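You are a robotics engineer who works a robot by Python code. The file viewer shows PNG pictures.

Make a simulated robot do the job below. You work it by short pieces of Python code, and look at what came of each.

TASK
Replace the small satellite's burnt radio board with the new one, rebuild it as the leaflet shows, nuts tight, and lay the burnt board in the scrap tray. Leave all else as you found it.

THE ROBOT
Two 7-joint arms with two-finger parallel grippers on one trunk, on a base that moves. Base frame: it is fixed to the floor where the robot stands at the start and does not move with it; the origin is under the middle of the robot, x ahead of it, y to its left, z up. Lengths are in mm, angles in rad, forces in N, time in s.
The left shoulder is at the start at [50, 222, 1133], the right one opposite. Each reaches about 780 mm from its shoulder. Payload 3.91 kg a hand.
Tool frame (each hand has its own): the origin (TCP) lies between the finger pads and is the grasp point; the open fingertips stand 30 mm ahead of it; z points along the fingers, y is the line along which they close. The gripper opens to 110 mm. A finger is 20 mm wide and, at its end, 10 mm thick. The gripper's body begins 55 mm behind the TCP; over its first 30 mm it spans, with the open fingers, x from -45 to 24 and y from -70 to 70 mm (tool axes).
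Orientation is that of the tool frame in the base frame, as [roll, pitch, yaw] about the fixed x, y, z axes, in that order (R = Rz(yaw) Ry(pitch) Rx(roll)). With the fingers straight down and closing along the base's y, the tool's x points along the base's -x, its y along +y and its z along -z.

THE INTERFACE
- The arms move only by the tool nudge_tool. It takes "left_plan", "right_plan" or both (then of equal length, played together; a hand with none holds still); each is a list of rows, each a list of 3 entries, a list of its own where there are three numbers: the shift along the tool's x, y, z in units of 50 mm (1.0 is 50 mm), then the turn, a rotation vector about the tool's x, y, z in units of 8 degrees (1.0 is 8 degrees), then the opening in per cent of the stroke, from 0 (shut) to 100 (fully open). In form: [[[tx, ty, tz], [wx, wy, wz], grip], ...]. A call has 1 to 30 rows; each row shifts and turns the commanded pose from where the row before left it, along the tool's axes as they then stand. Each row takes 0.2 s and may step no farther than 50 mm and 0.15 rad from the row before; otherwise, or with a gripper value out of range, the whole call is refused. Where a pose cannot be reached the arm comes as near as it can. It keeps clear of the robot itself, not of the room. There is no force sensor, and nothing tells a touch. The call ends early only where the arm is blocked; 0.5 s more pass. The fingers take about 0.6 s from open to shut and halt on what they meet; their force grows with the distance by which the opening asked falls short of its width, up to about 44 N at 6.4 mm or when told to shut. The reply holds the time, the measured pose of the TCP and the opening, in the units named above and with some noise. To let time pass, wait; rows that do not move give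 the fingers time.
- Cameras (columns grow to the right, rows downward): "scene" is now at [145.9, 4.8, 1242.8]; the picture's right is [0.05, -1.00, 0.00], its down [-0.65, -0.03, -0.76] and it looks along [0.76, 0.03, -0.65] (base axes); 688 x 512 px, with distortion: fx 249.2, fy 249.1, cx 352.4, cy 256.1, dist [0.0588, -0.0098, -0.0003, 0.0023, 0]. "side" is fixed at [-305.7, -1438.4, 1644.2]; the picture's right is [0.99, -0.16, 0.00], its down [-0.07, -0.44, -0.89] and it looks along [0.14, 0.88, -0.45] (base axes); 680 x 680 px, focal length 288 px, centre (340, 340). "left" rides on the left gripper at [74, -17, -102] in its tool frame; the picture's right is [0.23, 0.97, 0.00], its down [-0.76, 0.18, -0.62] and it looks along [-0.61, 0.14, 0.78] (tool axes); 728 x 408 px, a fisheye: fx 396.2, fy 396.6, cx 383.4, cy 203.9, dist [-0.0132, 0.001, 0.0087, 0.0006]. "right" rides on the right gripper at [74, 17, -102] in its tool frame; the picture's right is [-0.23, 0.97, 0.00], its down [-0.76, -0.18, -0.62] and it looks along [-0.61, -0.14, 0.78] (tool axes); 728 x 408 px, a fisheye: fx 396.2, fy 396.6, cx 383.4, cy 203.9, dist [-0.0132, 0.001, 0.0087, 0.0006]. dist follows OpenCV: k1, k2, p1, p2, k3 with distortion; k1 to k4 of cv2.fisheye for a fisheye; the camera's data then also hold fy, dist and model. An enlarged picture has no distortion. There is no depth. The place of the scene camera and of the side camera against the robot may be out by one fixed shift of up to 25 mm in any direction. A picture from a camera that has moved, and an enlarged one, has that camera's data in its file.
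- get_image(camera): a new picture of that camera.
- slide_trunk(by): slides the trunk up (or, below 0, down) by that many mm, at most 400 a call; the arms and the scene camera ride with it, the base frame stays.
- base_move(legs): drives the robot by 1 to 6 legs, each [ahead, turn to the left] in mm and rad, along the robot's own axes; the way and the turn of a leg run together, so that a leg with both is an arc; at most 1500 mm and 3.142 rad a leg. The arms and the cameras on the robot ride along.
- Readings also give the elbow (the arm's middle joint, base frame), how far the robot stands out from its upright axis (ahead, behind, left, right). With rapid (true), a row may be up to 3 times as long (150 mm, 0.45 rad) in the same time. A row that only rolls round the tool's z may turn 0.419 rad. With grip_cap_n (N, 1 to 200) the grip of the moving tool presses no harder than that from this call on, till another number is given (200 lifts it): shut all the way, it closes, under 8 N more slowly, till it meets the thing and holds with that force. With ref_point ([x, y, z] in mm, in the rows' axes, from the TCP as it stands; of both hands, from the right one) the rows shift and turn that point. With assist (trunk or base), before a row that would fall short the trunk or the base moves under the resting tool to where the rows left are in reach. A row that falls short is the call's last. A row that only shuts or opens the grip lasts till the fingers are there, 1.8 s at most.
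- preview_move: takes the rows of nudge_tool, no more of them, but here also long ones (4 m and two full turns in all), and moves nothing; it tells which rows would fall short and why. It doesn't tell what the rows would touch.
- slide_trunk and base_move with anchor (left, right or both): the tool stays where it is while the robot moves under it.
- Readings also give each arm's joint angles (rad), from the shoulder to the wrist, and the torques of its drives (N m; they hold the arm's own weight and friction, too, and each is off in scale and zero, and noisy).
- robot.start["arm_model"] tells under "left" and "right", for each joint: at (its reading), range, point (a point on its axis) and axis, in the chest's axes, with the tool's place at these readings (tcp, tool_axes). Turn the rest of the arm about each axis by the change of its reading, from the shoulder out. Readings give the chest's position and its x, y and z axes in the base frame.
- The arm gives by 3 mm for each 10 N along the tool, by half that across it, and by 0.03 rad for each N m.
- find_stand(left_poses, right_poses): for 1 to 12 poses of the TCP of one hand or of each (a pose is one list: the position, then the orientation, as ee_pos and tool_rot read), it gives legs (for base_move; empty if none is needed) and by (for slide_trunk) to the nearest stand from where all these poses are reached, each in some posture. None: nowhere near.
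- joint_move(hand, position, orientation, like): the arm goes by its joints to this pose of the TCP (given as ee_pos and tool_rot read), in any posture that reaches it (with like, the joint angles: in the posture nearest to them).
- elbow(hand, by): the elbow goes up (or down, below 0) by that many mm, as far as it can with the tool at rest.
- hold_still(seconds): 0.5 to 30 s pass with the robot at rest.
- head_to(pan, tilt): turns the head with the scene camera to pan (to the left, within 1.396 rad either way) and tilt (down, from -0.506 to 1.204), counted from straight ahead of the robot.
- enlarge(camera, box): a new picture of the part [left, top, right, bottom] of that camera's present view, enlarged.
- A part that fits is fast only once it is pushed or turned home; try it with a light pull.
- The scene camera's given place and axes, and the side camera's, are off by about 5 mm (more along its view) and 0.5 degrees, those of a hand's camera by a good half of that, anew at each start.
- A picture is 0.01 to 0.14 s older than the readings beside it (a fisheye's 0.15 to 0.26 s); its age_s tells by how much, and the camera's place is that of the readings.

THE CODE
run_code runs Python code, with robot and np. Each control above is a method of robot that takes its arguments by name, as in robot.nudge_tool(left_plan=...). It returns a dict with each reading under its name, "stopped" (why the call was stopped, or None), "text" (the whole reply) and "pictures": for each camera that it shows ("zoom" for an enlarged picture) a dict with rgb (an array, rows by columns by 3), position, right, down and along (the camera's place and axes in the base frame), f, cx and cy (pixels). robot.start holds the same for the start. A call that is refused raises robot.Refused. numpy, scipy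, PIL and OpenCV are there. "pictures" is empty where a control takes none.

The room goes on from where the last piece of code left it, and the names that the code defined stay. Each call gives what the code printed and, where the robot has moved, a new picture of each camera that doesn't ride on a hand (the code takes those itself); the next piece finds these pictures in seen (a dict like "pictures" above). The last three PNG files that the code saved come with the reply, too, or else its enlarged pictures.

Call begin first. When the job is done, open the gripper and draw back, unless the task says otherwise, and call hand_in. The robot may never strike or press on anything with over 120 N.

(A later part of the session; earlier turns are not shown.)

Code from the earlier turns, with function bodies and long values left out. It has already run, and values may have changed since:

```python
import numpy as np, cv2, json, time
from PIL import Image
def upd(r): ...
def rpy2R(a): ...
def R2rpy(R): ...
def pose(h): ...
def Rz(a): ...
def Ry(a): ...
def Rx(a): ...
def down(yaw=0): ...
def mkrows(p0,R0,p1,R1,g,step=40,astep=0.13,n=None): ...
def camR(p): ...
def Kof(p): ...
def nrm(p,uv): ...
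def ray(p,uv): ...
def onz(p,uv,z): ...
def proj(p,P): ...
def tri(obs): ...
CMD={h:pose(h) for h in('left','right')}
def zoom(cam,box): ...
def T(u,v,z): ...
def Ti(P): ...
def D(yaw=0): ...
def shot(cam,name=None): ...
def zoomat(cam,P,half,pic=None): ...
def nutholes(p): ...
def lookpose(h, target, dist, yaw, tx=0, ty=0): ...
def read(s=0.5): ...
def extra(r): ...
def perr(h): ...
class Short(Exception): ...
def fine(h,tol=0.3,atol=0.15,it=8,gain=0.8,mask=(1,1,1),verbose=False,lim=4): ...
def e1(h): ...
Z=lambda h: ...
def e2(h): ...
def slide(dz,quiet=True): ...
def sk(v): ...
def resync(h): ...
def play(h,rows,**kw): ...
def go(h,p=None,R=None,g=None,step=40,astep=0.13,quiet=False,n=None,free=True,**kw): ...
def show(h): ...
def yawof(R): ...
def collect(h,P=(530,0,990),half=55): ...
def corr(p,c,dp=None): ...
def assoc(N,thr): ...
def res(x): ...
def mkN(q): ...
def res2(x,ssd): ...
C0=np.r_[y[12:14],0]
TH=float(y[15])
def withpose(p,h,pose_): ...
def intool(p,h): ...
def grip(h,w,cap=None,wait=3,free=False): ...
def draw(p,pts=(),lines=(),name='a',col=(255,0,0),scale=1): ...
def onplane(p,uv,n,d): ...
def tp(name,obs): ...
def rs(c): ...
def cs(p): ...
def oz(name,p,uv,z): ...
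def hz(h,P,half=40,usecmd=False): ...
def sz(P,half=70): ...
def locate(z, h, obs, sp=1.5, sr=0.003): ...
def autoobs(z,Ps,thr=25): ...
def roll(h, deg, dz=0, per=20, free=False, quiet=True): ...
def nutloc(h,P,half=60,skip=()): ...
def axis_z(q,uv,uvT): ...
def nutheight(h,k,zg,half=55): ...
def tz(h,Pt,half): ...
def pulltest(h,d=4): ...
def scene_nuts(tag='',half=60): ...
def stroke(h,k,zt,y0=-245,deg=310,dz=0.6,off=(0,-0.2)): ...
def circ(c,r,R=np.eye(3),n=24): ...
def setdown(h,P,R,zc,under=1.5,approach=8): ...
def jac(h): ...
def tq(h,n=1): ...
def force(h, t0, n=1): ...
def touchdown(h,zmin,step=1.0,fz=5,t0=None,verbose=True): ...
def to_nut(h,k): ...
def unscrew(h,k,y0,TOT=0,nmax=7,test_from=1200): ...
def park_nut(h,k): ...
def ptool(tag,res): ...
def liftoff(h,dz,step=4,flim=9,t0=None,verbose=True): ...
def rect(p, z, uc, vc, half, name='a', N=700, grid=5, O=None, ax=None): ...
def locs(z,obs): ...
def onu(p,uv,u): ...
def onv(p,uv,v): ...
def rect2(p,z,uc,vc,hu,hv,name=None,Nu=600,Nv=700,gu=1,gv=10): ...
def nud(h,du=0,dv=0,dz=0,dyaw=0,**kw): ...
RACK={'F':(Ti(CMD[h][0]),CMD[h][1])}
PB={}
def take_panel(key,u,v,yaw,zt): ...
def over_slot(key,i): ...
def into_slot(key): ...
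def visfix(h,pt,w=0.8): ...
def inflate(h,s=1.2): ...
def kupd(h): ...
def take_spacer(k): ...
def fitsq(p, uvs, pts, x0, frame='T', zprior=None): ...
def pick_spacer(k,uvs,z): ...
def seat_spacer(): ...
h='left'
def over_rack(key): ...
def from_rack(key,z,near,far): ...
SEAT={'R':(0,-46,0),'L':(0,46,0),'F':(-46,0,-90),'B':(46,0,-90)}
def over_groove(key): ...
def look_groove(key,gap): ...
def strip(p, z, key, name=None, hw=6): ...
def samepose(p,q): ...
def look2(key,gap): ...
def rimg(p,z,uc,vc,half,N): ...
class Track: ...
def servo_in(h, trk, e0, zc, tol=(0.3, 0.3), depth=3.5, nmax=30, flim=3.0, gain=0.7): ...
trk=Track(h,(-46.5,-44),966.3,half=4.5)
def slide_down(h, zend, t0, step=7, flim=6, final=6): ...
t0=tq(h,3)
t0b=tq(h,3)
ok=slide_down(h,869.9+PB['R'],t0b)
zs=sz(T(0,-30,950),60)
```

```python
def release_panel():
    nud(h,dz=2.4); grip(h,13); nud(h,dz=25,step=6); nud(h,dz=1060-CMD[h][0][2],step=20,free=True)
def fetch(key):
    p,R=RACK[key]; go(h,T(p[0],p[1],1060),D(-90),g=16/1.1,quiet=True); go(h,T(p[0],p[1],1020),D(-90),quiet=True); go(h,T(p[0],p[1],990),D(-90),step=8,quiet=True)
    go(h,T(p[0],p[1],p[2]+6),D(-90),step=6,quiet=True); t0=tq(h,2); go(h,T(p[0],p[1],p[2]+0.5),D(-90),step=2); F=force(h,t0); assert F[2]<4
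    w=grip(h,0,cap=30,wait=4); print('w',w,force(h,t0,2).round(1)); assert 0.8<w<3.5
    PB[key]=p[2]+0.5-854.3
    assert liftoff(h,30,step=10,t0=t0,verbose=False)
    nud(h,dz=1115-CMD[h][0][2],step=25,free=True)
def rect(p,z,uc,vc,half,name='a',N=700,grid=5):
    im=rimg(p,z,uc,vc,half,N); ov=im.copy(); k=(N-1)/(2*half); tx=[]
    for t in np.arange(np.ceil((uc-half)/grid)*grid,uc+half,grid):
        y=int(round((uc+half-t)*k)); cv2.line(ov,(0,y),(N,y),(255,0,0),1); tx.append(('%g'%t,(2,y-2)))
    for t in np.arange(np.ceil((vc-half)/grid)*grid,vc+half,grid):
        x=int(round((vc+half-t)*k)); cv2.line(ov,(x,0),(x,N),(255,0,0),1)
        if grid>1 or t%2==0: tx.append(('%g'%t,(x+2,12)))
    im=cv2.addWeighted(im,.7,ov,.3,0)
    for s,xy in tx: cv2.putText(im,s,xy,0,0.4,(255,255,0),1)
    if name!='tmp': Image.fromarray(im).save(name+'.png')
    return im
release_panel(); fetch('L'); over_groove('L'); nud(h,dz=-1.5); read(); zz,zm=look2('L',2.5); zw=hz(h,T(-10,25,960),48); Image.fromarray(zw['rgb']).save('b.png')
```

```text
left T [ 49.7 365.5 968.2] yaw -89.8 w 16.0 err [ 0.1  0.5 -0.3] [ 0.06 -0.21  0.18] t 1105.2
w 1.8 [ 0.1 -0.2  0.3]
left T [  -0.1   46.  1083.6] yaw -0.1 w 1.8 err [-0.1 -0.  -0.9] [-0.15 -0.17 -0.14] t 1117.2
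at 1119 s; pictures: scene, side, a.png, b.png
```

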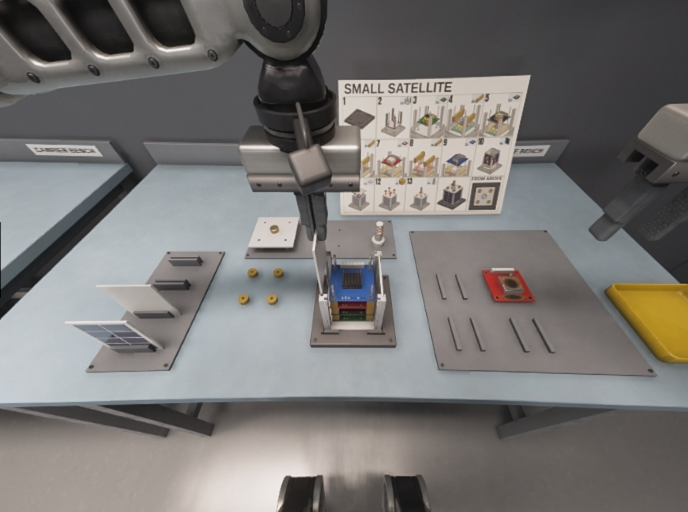

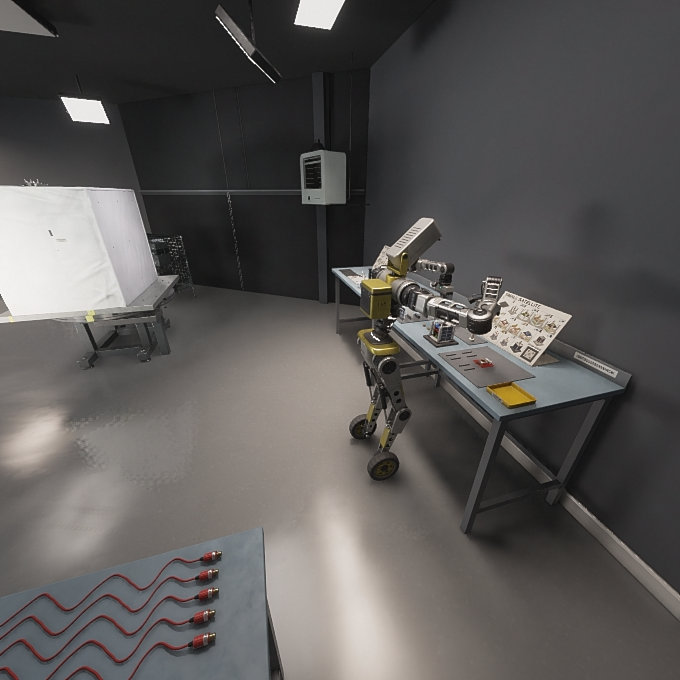

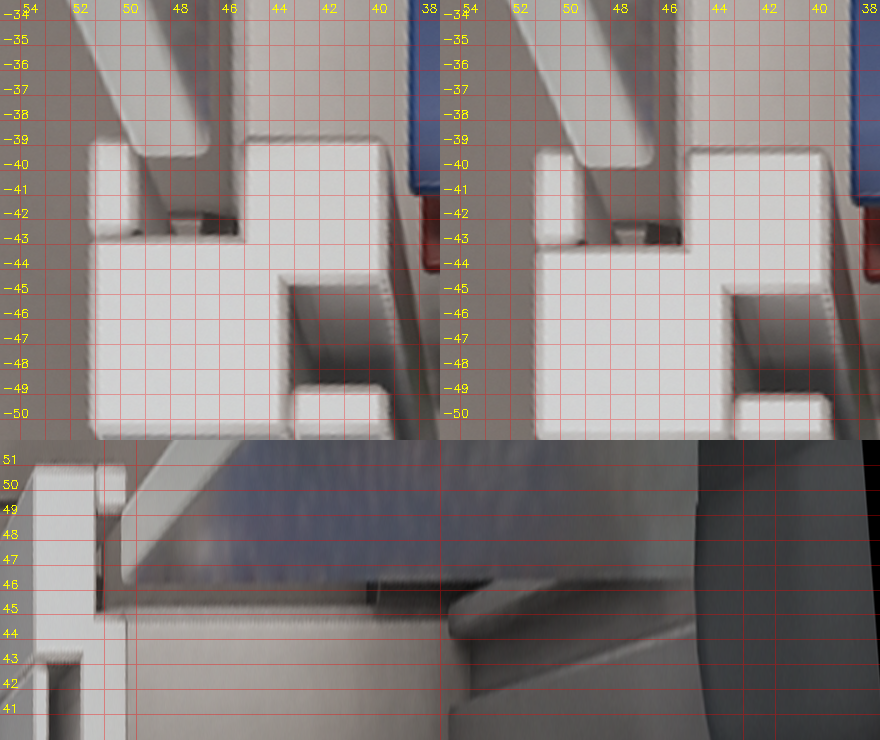

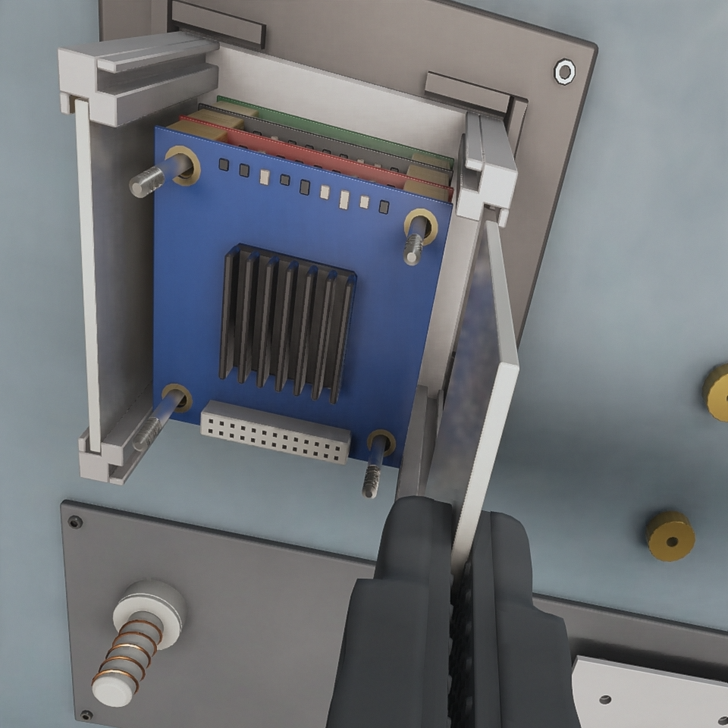

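```python
def servo_in(h,trk,e0,zc,tol=(0.3,0.3),depth=3.5,nmax=40,flim=3.0,gain=0.7):
    t0=tq(h,3)
    for i in range(nmax):
        z=CMD[h][0][2]
        if z<zc-depth: return True,t0
        if z>zc-1.0:
            sft,sc=trk.shift(); e=np.array(e0)+sft
        else: e=np.zeros(2); sc=1
        ok=abs(e[0])<tol[0] and abs(e[1])<tol[1]
        if sc<0.6: print('lost',sc); return False,t0
        d=-np.clip(e*gain,-1,1)*(0.5 if ok else 1)
        dz=-0.7 if (ok or z>zc+1.9) else 0
        nud(h,du=d[0],dv=d[1],dz=dz); read(); F=force(h,t0)
        print('  z-zc %.1f e'%(z-zc),e.round(2),'sc %.2f'%sc,'-> dz',dz,'F',F.round(1))
        if F[2]>flim:
            nud(h,dz=zc+0.8-CMD[h][0][2]); read(); print('   touch, back off')
    return False,t0
def put_panel(key,c,e0,dyaw=0):
    trk=Track(h,c,966.3,half=4.5)
    if dyaw: nud(h,dyaw=dyaw)
    ok,t0=servo_in(h,trk,e0,966.3+PB[key]); print(ok)
    if ok: ok=slide_down(h,869.9+PB[key],t0); print(ok,869.9+PB[key])
    u,v,_=SEAT[key]; zs=sz(T(u*.5,v*.5,950),60); Image.fromarray(zs['rgb']).save('a.png'); return ok
ok=put_panel('L',(-46.5,44.5),(2.2,0.64),dyaw=-0.1)
```

```text
z-zc 2.3 e [2.2  0.64] sc 1.00 -> dz -0.7 F [ 0.  -0.1  0.4]
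  z-zc 1.6 e [ 2.5  -0.41] sc 0.88 -> dz 0 F [-0.1 -0.   0.2]
  z-zc 1.6 e [2.3  0.49] sc 0.81 -> dz 0 F [-0.   0.1  0.2]
  z-zc 1.6 e [ 2.6  -0.66] sc 0.75 -> dz 0 F [-0.  -0.   0.3]
  z-zc 1.6 e [1.45 4.64] sc 0.75 -> dz 0 F [ 0.1 -0.1  0.3]
  z-zc 1.6 e [1.8  2.99] sc 0.78 -> dz 0 F [ 0.  -0.   0.5]
  z-zc 1.6 e [1.8  3.09] sc 0.82 -> dz 0 F [0.1 0.1 0.4]
  z-zc 1.6 e [1.95 2.34] sc 0.81 -> dz 0 F [-0.1  0.1  0.5]
  z-zc 1.6 e [2.15 1.44] sc 0.88 -> dz 0 F [-0.  -0.   0.5]
  z-zc 1.6 e [2.25 0.99] sc 0.88 -> dz 0 F [-0.1 -0.2  0.4]
  z-zc 1.6 e [2.2  1.19] sc 0.88 -> dz 0 F [-0.1 -0.   0.6]
  z-zc 1.6 e [2.35 0.44] sc 0.86 -> dz 0 F [-0.2 -0.1  0.3]
  z-zc 1.6 e [2.25 0.69] sc 0.83 -> dz 0 F [-0.  -0.1  0.3]
  z-zc 1.6 e [2.2  0.89] sc 0.79 -> dz 0 F [-0.  -0.1  0.7]
  z-zc 1.6 e [ 3.3  -3.36] sc 0.70 -> dz 0 F [-0.1  0.2  1. ]
  z-zc 1.6 e [ 3.15 -2.61] sc 0.71 -> dz 0 F [-0.   0.1  0.9]
  z-zc 1.6 e [2.15 1.74] sc 0.71 -> dz 0 F [-0.  -0.1  0.5]
  z-zc 1.6 e [2.3  1.04] sc 0.72 -> dz 0 F [-0.1 -0.1  0.7]
  z-zc 1.6 e [2.4  0.39] sc 0.72 -> dz 0 F [-0.2 -0.1  1.1]
  z-zc 1.6 e [2.3  0.79] sc 0.69 -> dz 0 F [-0.1  0.1  0.8]
  z-zc 1.6 e [1.4  4.64] sc 0.68 -> dz 0 F [-0.1 -0.1  1. ]
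  z-zc 1.6 e [1.4  4.64] sc 0.66 -> dz 0 F [ 0.  -0.   0.8]
  z-zc 1.6 e [2.35 0.89] sc 0.65 -> dz 0 F [-0.   0.   0.8]
  z-zc 1.6 e [ 3.2  -2.56] sc 0.73 -> dz 0 F [-0.1  0.2  0.9]
  z-zc 1.6 e [ 2.9  -1.51] sc 0.78 -> dz 0 F [-0.   0.1  1.1]
  z-zc 1.6 e [2.4  0.44] sc 0.79 -> dz 0 F [-0.2  0.   1.3]
  z-zc 1.6 e [1.8  2.99] sc 0.80 -> dz 0 F [-0.2 -0.   1.1]
  z-zc 1.6 e [1.4  4.64] sc 0.79 -> dz 0 F [0.1 0.2 1.6]
  z-zc 1.6 e [1.4  4.64] sc 0.78 -> dz 0 F [-0.2 -0.1  1.1]
  z-zc 1.6 e [ 3.35 -3.36] sc 0.79 -> dz 0 F [-0.1  0.1  1.6]
  z-zc 1.6 e [ 3.3  -3.36] sc 0.85 -> dz 0 F [-0.2  0.2  1.8]
  z-zc 1.6 e [ 3.25 -3.31] sc 0.86 -> dz 0 F [-0.1  0.1  1.3]
  z-zc 1.6 e [ 3.25 -3.31] sc 0.86 -> dz 0 F [0.  0.1 1.4]
  z-zc 1.6 e [ 3.25 -3.36] sc 0.86 -> dz 0 F [-0.1  0.   1.2]
  z-zc 1.6 e [1.5  4.14] sc 0.86 -> dz 0 F [-0.2 -0.1  0.9]
  z-zc 1.6 e [ 3.2  -3.21] sc 0.87 -> dz 0 F [-0.1  0.1  1.6]
  z-zc 1.6 e [ 2.5  -0.21] sc 0.87 -> dz 0 F [-0.1 -0.1  1.6]
  z-zc 1.6 e [1.75 2.99] sc 0.87 -> dz 0 F [-0.1  0.   1.7]
  z-zc 1.6 e [1.35 4.64] sc 0.87 -> dz 0 F [-0.6  0.   2.7]
  z-zc 1.6 e [1.35 4.64] sc 0.85 -> dz 0 F [-0.2 -0.2  1.5]
False
at 1160 s; pictures: scene, side, a.png
```

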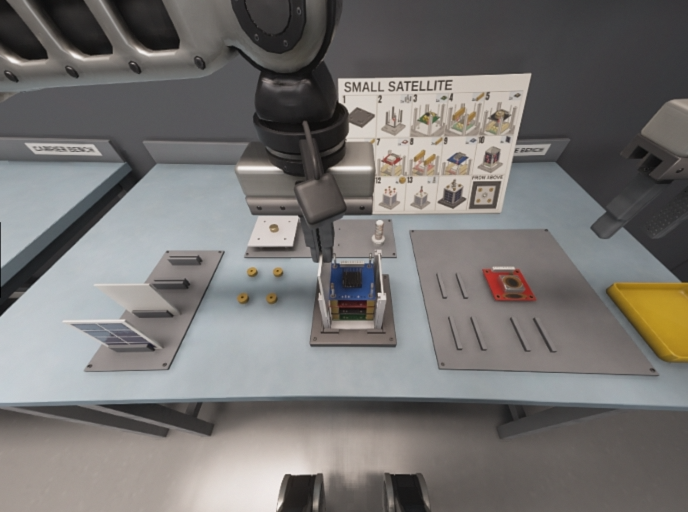

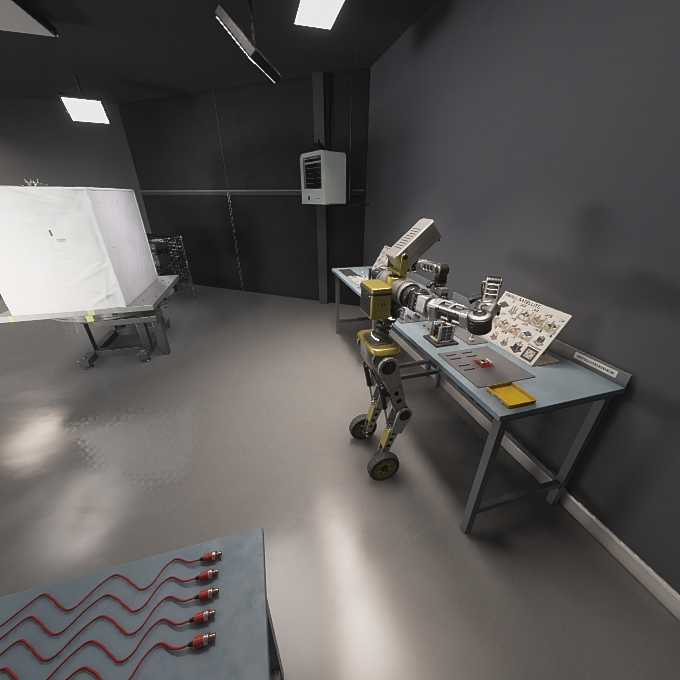

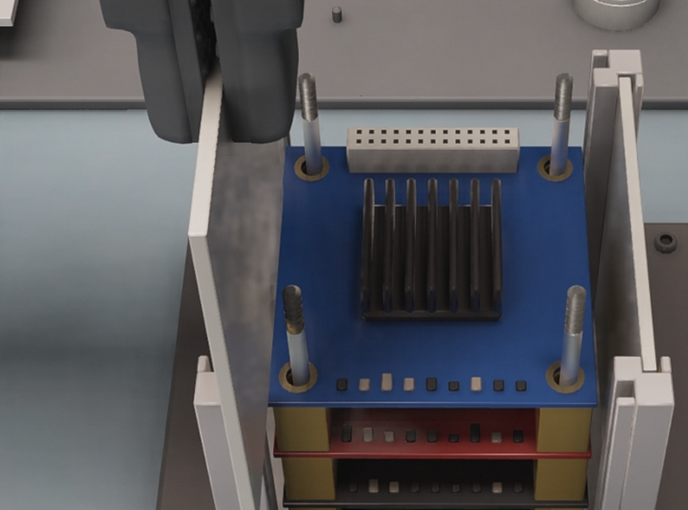

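```python
show(h); nud(h,dz=12,step=4); 
u,v,yaw=SEAT['L']; zt=966.3+PB['L']
go(h,T(u-1.5,v,zt+12),D(yaw),step=10); go(h,T(u-1.5,v,zt+6),D(yaw),step=2); go(h,T(u-1.5,v-.3,zt+2.5),D(yaw),step=1.5); read()
trk=Track(h,(-46.5,44.5),966.3,half=4.5); print(trk.box)
big=trk.grab(8.5); Image.fromarray(np.hstack([cv2.resize(trk.last['rgb'],(341,341)),np.dstack([big.astype(np.uint8)]*3)])).save('b.png')
zz,zm=look2('L',2.5)
```

```text
left T [ -39.    36.7 1081.9] yaw -0.1 w 1.8 err [ 0.8  1.  -0.2] [-0.16 -0.17 -0.04] t 1160.1
left T [  -1.1   43.5 1092.9] yaw -0.1 w 1.8 err [ 0.4 -2.5  0.4] [-0.15 -0.17 -0.14] t 1162.9
left T [  -1.    46.1 1087.1] yaw -0.1 w 1.8 err [0.5 0.1 0.6] [-0.15 -0.17 -0.14] t 1164.7
left T [  -1.4   44.7 1083.2] yaw -0.1 w 1.8 err [ 0.1 -1.   0.2] [-0.15 -0.17 -0.14] t 1165.4
[np.float64(361.99109074448876), 0, np.float64(431.8099129740896), np.float64(69.81882222960088)]
at 1166 s; pictures: scene, side, b.png, a.png
```

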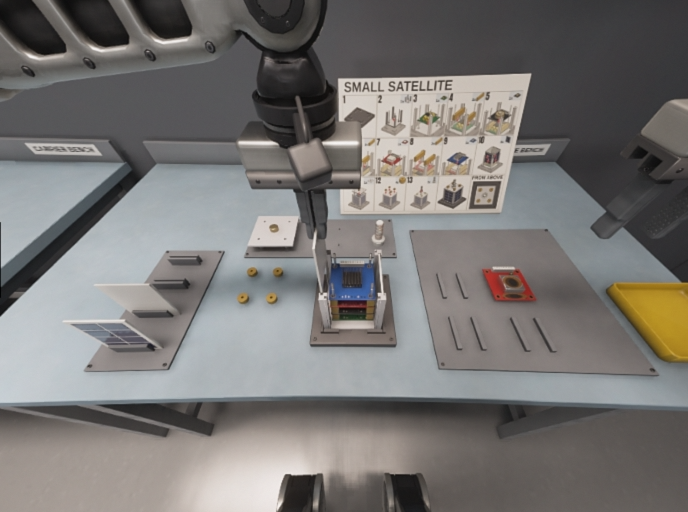

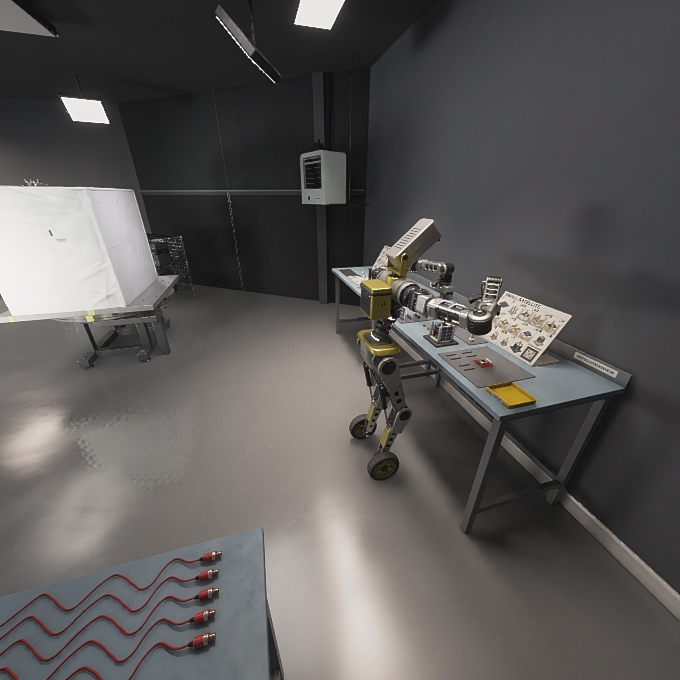

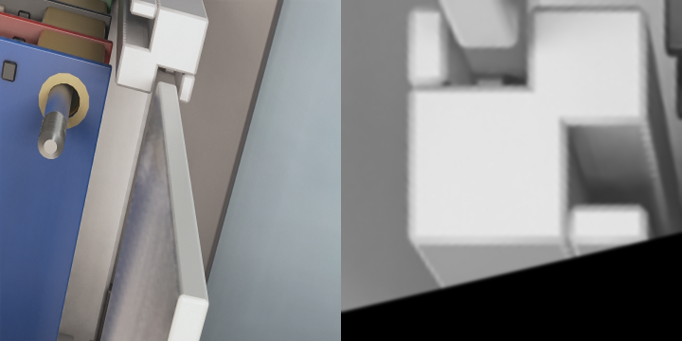

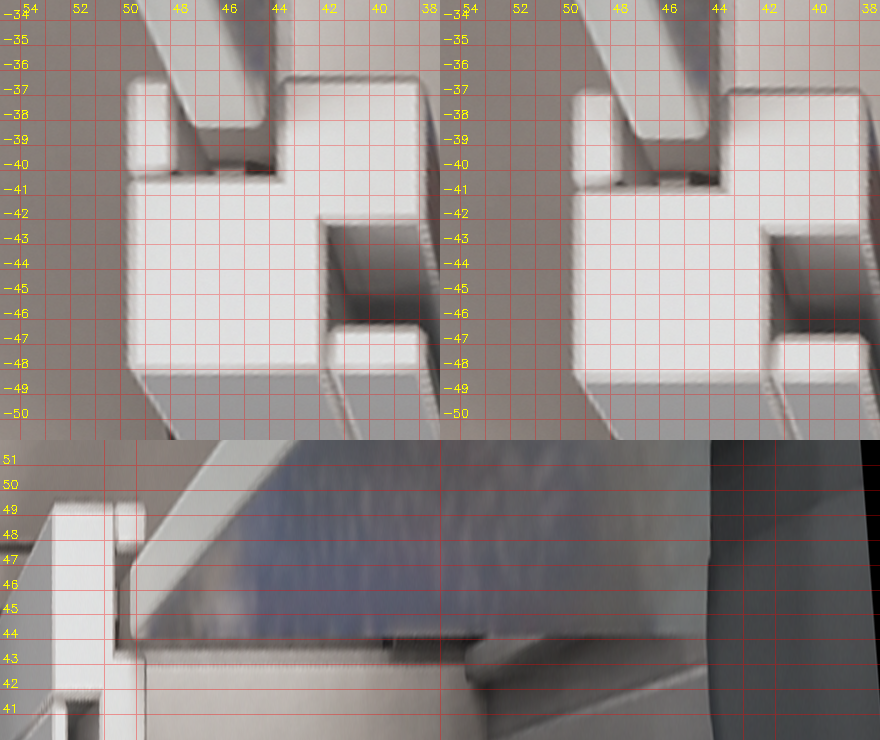

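```python
class Track:
    def __init__(s,h,c,z,half=4.5,view=16):
        s.h=h;s.c=c;s.z=z;s.half=half; s.p0,s.R0=CMD[h][0].copy(),CMD[h][1].copy()
        pic=withpose(shot(h),h,(s.p0,s.R0)); uv=proj(pic,T(*c,z))[0]; r=view/np.linalg.norm(T(*c,z)-pic['position'])*pic['f']
        t=max(uv[1]-r,0); s.box=[uv[0]-r*1.8,t,uv[0]+r*1.8,t+2*r]; s.ref=s.grab(half)
        assert s.grab(half+4).min()>3,'border in view'
    def grab(s,half):
        z=withpose(zoom(s.h,s.box),s.h,(np.r_[s.p0[:2],CMD[s.h][0][2]],s.R0)); s.last=z
        im=rimg(z,s.z,s.c[0],s.c[1],half,int(round(half*40))+1).astype(np.float32).mean(2)
        return cv2.GaussianBlur(im,(0,0),1.5)
    def shift(s):
        assert np.linalg.norm((CMD[s.h][0]-s.p0)[:2])<4.5,'travel limit'
        im=s.grab(s.half+4); m=cv2.matchTemplate(im,s.ref,cv2.TM_CCOEFF_NORMED); _,sc,_,(x,y)=cv2.minMaxLoc(m)
        return np.array([(y-80)/20,(x-80)/20]),(sc if sc>0.85 else 0)
ok=put_panel('L',(-45,44),(0.95,-0.22),dyaw=-0.1)
```

```text
z-zc 2.5 e [ 0.95 -0.27] sc 1.00 -> dz -0.7 F [ 0.  -0.   0.1]
  z-zc 1.8 e [-0.7  -0.42] sc 0.90 -> dz 0 F [ 0.1 -0.   0.3]
  z-zc 1.8 e [0.35 0.58] sc 0.98 -> dz 0 F [-0.2 -0.   0.2]
  z-zc 1.8 e [ 0.35 -0.37] sc 0.98 -> dz 0 F [-0.  -0.1  0.3]
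  z-zc 1.8 e [0.35 0.63] sc 0.98 -> dz 0 F [-0.1  0.   0.3]
  z-zc 1.8 e [0.4  0.63] sc 0.98 -> dz 0 F [0.  0.  0.2]
  z-zc 1.8 e [-0.55 -0.42] sc 0.91 -> dz 0 F [-0.1 -0.1  0.3]
  z-zc 1.8 e [-0.55 -0.37] sc 0.91 -> dz 0 F [ 0.1 -0.1  0.1]
  z-zc 1.8 e [0.4  0.63] sc 0.98 -> dz 0 F [-0.1 -0.2 -0.2]
  z-zc 1.8 e [-0.65 -0.42] sc 0.90 -> dz 0 F [ 0.1 -0.1  0.2]
  z-zc 1.8 e [0.4  0.63] sc 0.98 -> dz 0 F [-0.  -0.1  0.1]
  z-zc 1.8 e [-0.1   0.13] sc 0.95 -> dz -0.7 F [ 0.  -0.1 -0.1]
  z-zc 1.1 e [-0.2   0.18] sc 0.94 -> dz -0.7 F [-0.1  0.   0.5]
  z-zc 0.4 e [0.   0.23] sc 0.95 -> dz -0.7 F [0.2 0.  0.2]
  z-zc -0.3 e [ 0.9  -0.72] sc 0.99 -> dz 0 F [ 0.1 -0.   0.2]
  z-zc -0.3 e [ 0.   -0.22] sc 0.93 -> dz -0.7 F [-0.3 -0.1  0.2]
  z-zc -1.0 e [ 0.1  -0.27] sc 0.93 -> dz -0.7 F [ 0.  -0.1  0.5]
  z-zc -1.7 e [0. 0.] sc 1.00 -> dz -0.7 F [ 0.1 -0.1  0. ]
  z-zc -2.4 e [0. 0.] sc 1.00 -> dz -0.7 F [-0.   0.1  0.3]
  z-zc -3.1 e [0. 0.] sc 1.00 -> dz -0.7 F [-0.  -0.4  0.4]
True
   z 1069.7 meas 1071.0 F [-0.1 -0.2  0.5]
   z 1062.7 meas 1063.2 F [-0.2 -0.1  0.4]
   z 1055.7 meas 1057.0 F [-0.2  0.   0.7]
   z 1048.7 meas 1049.9 F [-0.2  0.2  1.2]
   z 1041.7 meas 1042.5 F [0.  0.3 1.1]
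   z 1034.7 meas 1035.0 F [ 0.4 -0.1  1.7]
   z 1027.7 meas 1027.8 F [ 2.7 -0.   0.8]
   z 1020.7 meas 1021.9 F [0.5 0.2 0.8]
   z 1013.7 meas 1015.5 F [0.2 0.5 1.2]
   z 1006.7 meas 1007.6 F [2.  0.4 0.8]
   z 999.7 meas 999.7 F [1.  0.5 0.2]
   z 992.7 meas 995.3 F [0.3 0.5 1.1]
   z 987.1 meas 987.6 F [ 0.4 -0.1  0.3]
   z 985.9 meas 987.1 F [0.3 0.4 0.9]
   z 984.7 meas 986.8 F [0.1 0.3 0.8]
   z 983.5 meas 984.4 F [0.3 0.3 0.2]
   z 982.3 meas 983.4 F [0.4 0.3 0.4]
   z 981.1 meas 982.1 F [ 0.6 -0.2 -0.2]
   z 979.9 meas 982.0 F [-0.4  1.   3.9]
   z 978.7 meas 981.9 F [0.4 0.2 2.1]
False 984.1160850590808
at 1202 s; pictures: scene, side, a.png
```

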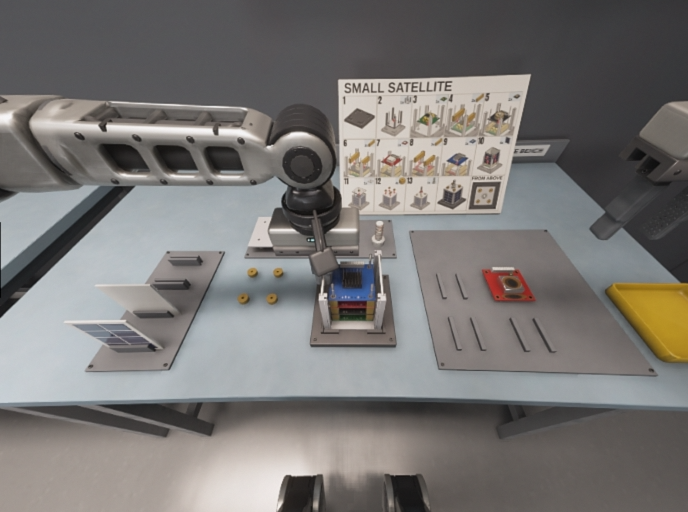

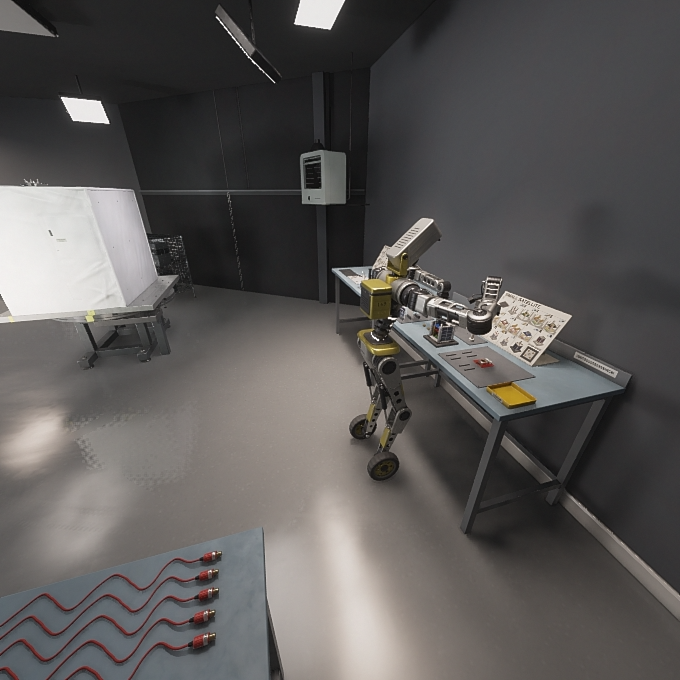

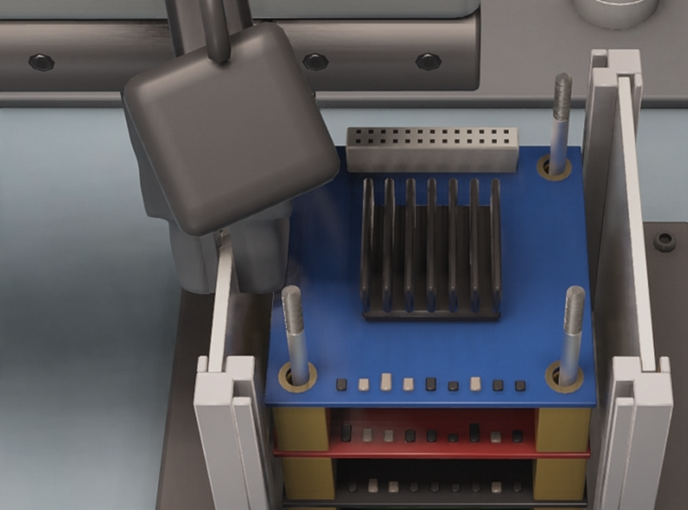

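```python
t1=tq(h,2); z0=pose(h)[0][2]; nud(h,dz=-1.5); read(); F=force(h,t1,2); print(F.round(1),pose(h)[0][2]-z0)
assert F[2]>2
nud(h,dz=1.5); release_panel(); fetch('B'); over_groove('B'); nud(h,dz=-1.5); read(); zz,zm=look2('B',2.5); zw=hz(h,T(25,10,960),48); Image.fromarray(zw['rgb']).save('b.png')
```

```text
[-0.3  0.5  4.8] 0.0
left T [-10.8 366.1 971. ] yaw -90.0 w 15.8 err [ 1.5  1.1 -0.3] [-0.17  0.26  0.01] t 1215.4
w 1.8 [-0.   0.2  0.1]
left T [  45.8   -0.1 1086.5] yaw -89.9 w 1.8 err [-0.2 -0.1 -0.8] [-0.06 -0.09  0.07] t 1227.9
at 1230 s; pictures: scene, side, a.png, b.png
```

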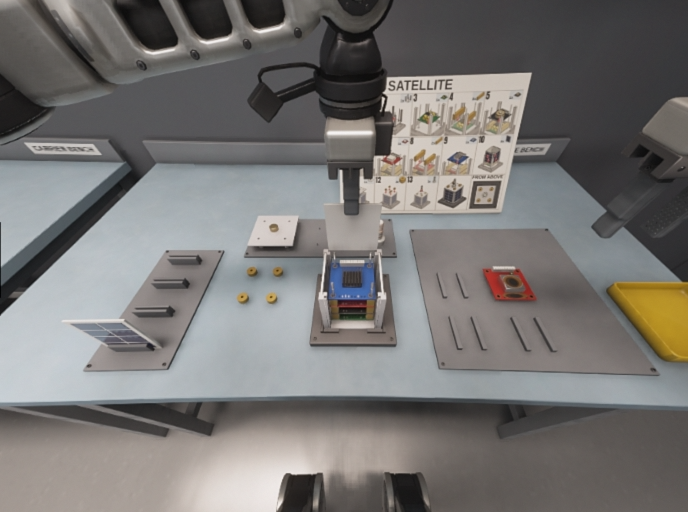

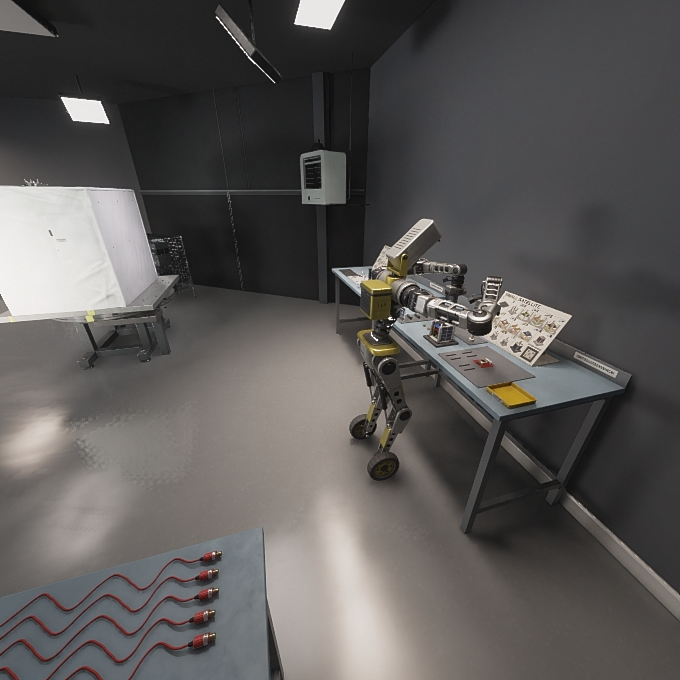

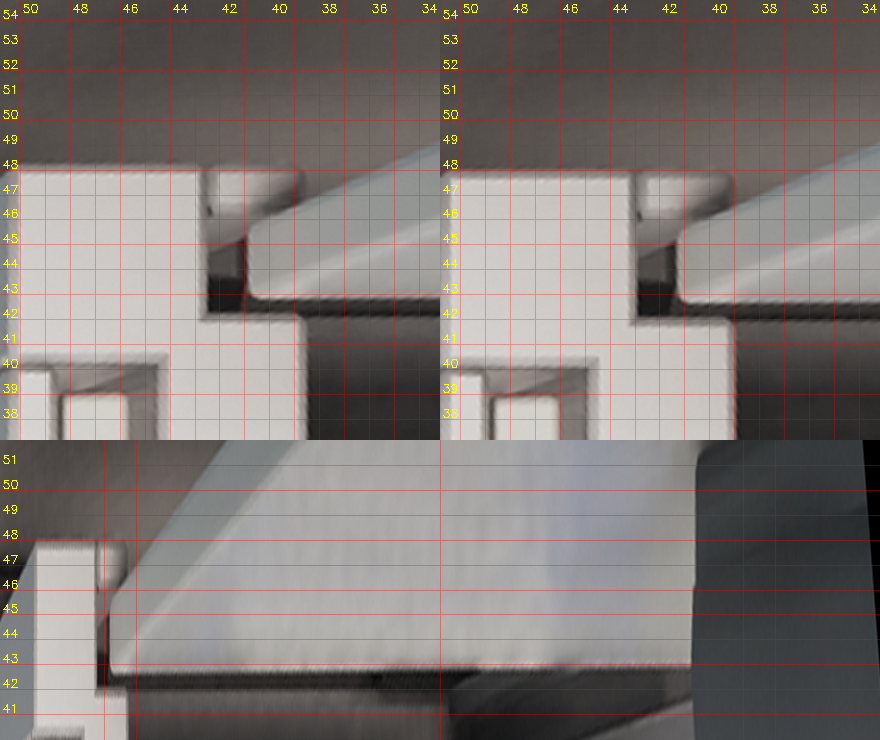

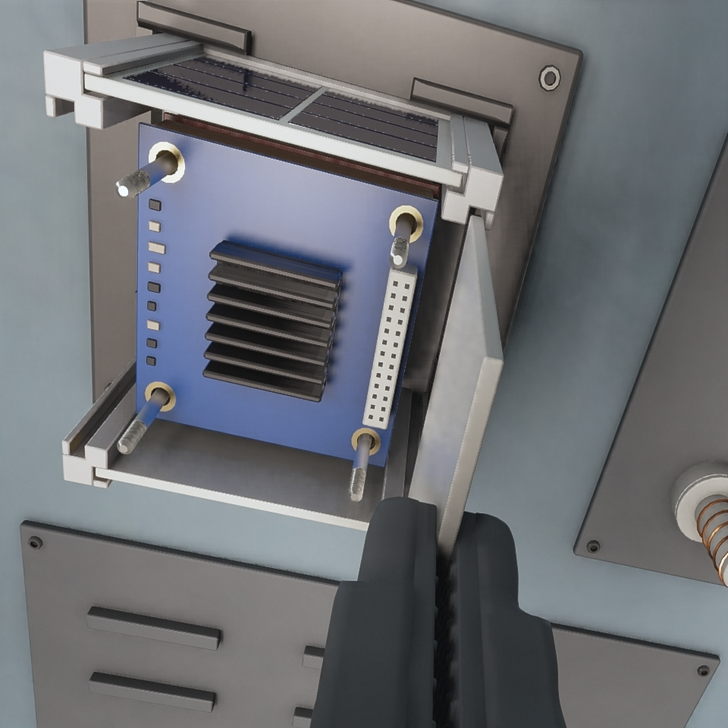

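```python
def slide_down(h,zend,t0,step=7,flim=6,final=5.5):
    while CMD[h][0][2]>zend+3.01:
        F=force(h,t0); d=np.clip(F[:2]*0.12,-0.5,0.5)*(np.abs(F[:2])>1.2)
        nud(h,du=d[0],dv=d[1],dz=-min(step,CMD[h][0][2]-zend-3),step=2.5); F=force(h,t0)
        if np.abs(F).max()>2.5: print('   z %.1f meas %.1f F'%(CMD[h][0][2],pose(h)[0][2]),F.round(1))
        if F[2]>flim: print('blocked early'); return False
    return touchdown(h,zend-8,step=1.2,fz=final,t0=t0)
ok=put_panel('B',(44.5,46.3),(-0.06,-0.63),dyaw=-0.28)
```

```text
Traceback (most recent call last):
  File "code100", line 9, in <module>
    ok=put_panel('B',(44.5,46.3),(-0.06,-0.63),dyaw=-0.28)
  File "code96", line 20, in put_panel
    trk=Track(h,c,966.3,half=4.5)
  File "code98", line 7, in __init__
    assert s.grab(half+4).min()>3,'border in view'
           ^^^^^^^^^^^^^^^^^^^^^^
AssertionError: border in view
at 1230 s; pictures: 1904_zoom.png, 1905_zoom.png
```

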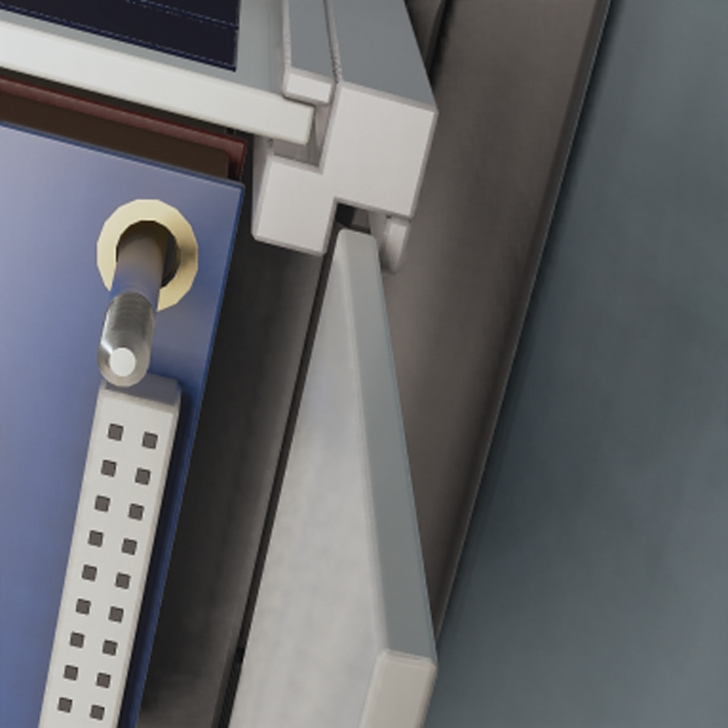

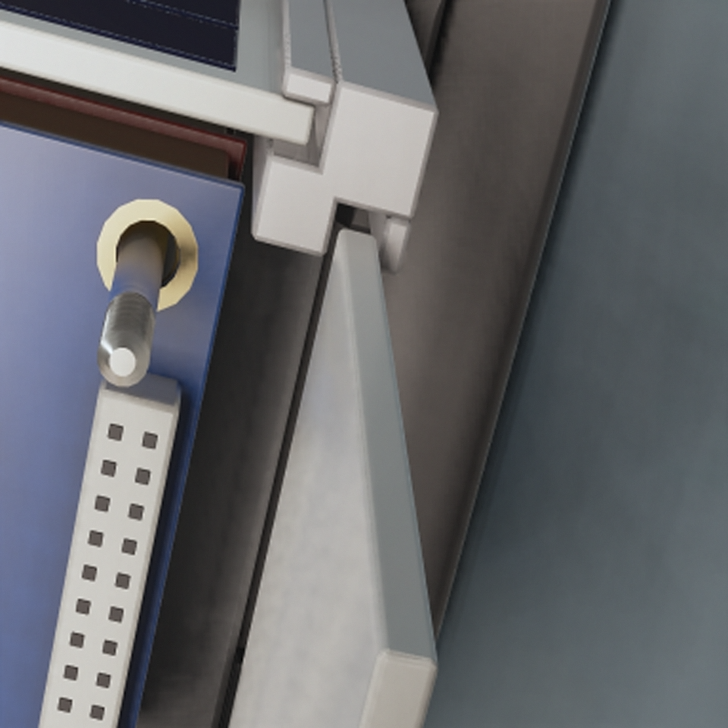

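```python
Track.__init__.__defaults__=(4.5,21)
ok=put_panel('B',(44.5,46),(-0.06,-0.63),dyaw=-0.28)
```

```text
z-zc 2.3 e [-0.06 -0.68] sc 1.00 -> dz -0.7 F [-0.1 -0.1 -0.3]
  z-zc 1.6 e [-0.11  0.42] sc 1.00 -> dz 0 F [ 0.  -0.  -0.2]
  z-zc 1.6 e [-0.06 -0.63] sc 1.00 -> dz 0 F [-0.  -0.2  0. ]
  z-zc 1.6 e [-0.06 -0.58] sc 1.00 -> dz 0 F [0.1 0.  0.5]
  z-zc 1.6 e [ 0.04 -0.68] sc 1.00 -> dz 0 F [-0.1  0.  -0.1]
  z-zc 1.6 e [-0.01  0.27] sc 1.00 -> dz -0.7 F [-0.1 -0.2 -0.1]
  z-zc 0.9 e [-0.01  0.42] sc 1.00 -> dz 0 F [ 0.   0.1 -0.1]
  z-zc 0.9 e [0.04 0.42] sc 1.00 -> dz 0 F [ 0.1 -0.  -0. ]
  z-zc 0.9 e [-0.01  0.42] sc 1.00 -> dz 0 F [-0.  -0.1 -0.1]
  z-zc 0.9 e [-0.01 -0.63] sc 1.00 -> dz 0 F [ 0.  -0.2  0.2]
  z-zc 0.9 e [ 0.04 -0.58] sc 1.00 -> dz 0 F [0.1 0.  0.6]
  z-zc 0.9 e [-0.01  0.52] sc 1.00 -> dz 0 F [-0.1 -0.1 -0.2]
  z-zc 0.9 e [ 0.09 -0.68] sc 1.00 -> dz 0 F [ 0.1 -0.   0.2]
  z-zc 0.9 e [-0.91  0.42] sc 1.00 -> dz 0 F [-0.  -0.1  0.4]
  z-zc 0.9 e [0.04 0.37] sc 1.00 -> dz 0 F [ 0.  -0.2 -0.3]
  z-zc 0.9 e [0.09 0.42] sc 1.00 -> dz 0 F [-0.1 -0.1  0.1]
  z-zc 0.9 e [0.09 0.42] sc 1.00 -> dz 0 F [ 0.  -0.1  0.3]
  z-zc 0.9 e [ 0.09 -0.53] sc 1.00 -> dz 0 F [ 0.  -0.   0.2]
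  z-zc 0.9 e [0.09 0.47] sc 1.00 -> dz 0 F [ 0.1  0.1 -0.1]
  z-zc 0.9 e [0.09 0.42] sc 1.00 -> dz 0 F [ 0.1 -0.1  0.3]
  z-zc 0.9 e [0.04 0.42] sc 1.00 -> dz 0 F [-0.   0.   0.4]
  z-zc 0.9 e [ 0.14 -0.73] sc 1.00 -> dz 0 F [-0.1 -0.1 -0.2]
  z-zc 0.9 e [ 0.14 -0.68] sc 1.00 -> dz 0 F [-0.   0.1  0.1]
  z-zc 0.9 e [0.09 0.42] sc 1.00 -> dz 0 F [ 0.  -0.1  0.1]
  z-zc 0.9 e [ 0.14 -0.63] sc 1.00 -> dz 0 F [ 0.1 -0.2 -0. ]
  z-zc 0.9 e [ 0.14 -0.63] sc 1.00 -> dz 0 F [ 0.1 -0.   0.2]
  z-zc 0.9 e [0.24 0.27] sc 1.00 -> dz -0.7 F [ 0.  -0.2  0.2]
  z-zc 0.2 e [-0.26 -0.03] sc 1.00 -> dz -0.7 F [0.1 0.  0.3]
  z-zc -0.5 e [-0.16 -0.08] sc 1.00 -> dz -0.7 F [ 0.   0.1 -0. ]
  z-zc -1.2 e [0. 0.] sc 1.00 -> dz -0.7 F [-0.2 -0.2  0.2]
  z-zc -1.9 e [0. 0.] sc 1.00 -> dz -0.7 F [-0.  -0.2 -0.1]
  z-zc -2.6 e [0. 0.] sc 1.00 -> dz -0.7 F [-0.  -0.1 -0.2]
  z-zc -3.3 e [0. 0.] sc 1.00 -> dz -0.7 F [ 0.  -0.3  0.1]
True
   z 1072.3 meas 1071.9 F [-0.1 -3.4  1.2]
   z 988.7 meas 988.7 F [0.1 0.5 0.8]
   z 987.5 meas 986.8 F [0.1 0.7 0.7]
   z 986.3 meas 986.7 F [0.4 0.4 0.2]
   z 985.1 meas 985.8 F [0.2 0.4 0.5]
   z 983.9 meas 985.5 F [-0.   0.8  1.8]
   z 982.7 meas 985.4 F [-0.4  1.3  5.2]
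   z 981.5 meas 985.4 F [ 0.  -0.8  6.7]
True 986.8626575616764
at 1277 s; pictures: scene, side, a.png
```

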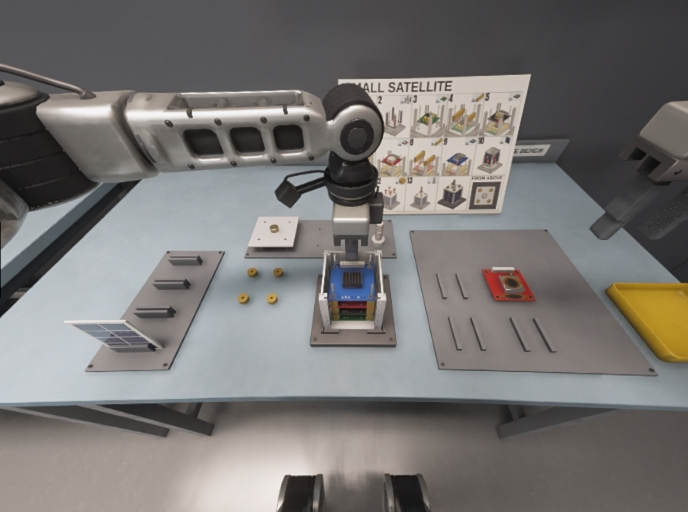

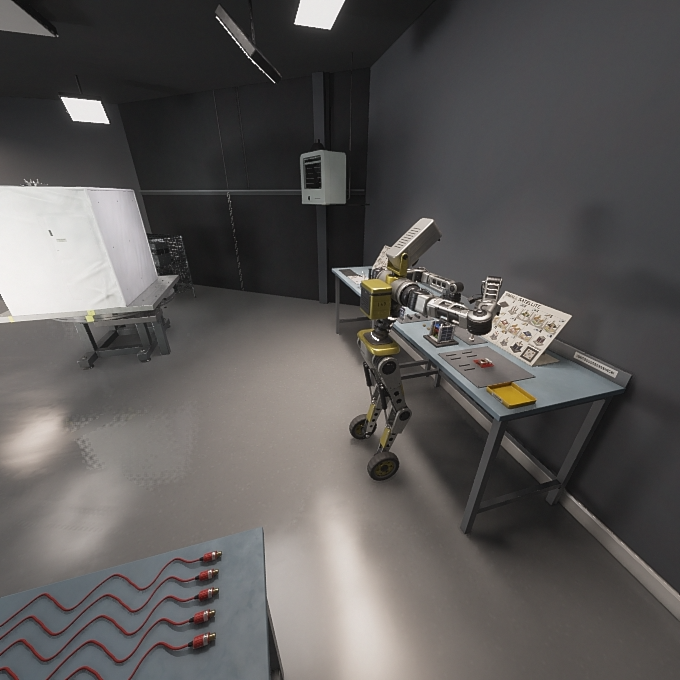

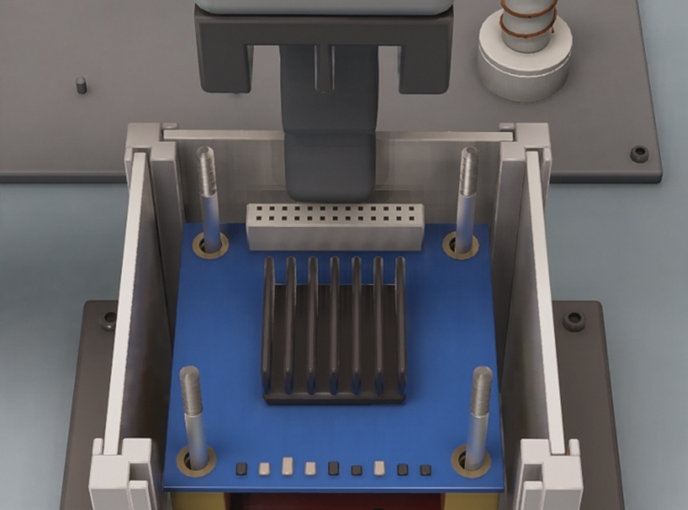

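```python
nud(h,dz=0.6); release_panel(); fetch('F'); over_groove('F'); nud(h,dz=-1.5); read(); zz,zm=look2('F',2.5); zw=hz(h,T(-25,10,960),48); Image.fromarray(zw['rgb']).save('b.png')
```

```text
left T [-74.3 365.4 967.4] yaw -90.1 w 15.7 err [ 0.3  0.3 -0.8] [ 0.    0.15 -0.11] t 1287.9
w 1.9 [ 0.3  0.  -0.3]
left T [ -47.5    0.6 1084.6] yaw -90.0 w 1.9 err [-1.5  0.6  0.4] [-0.    0.15  0.01] t 1300.8
at 1302 s; pictures: scene, side, a.png, b.png
```

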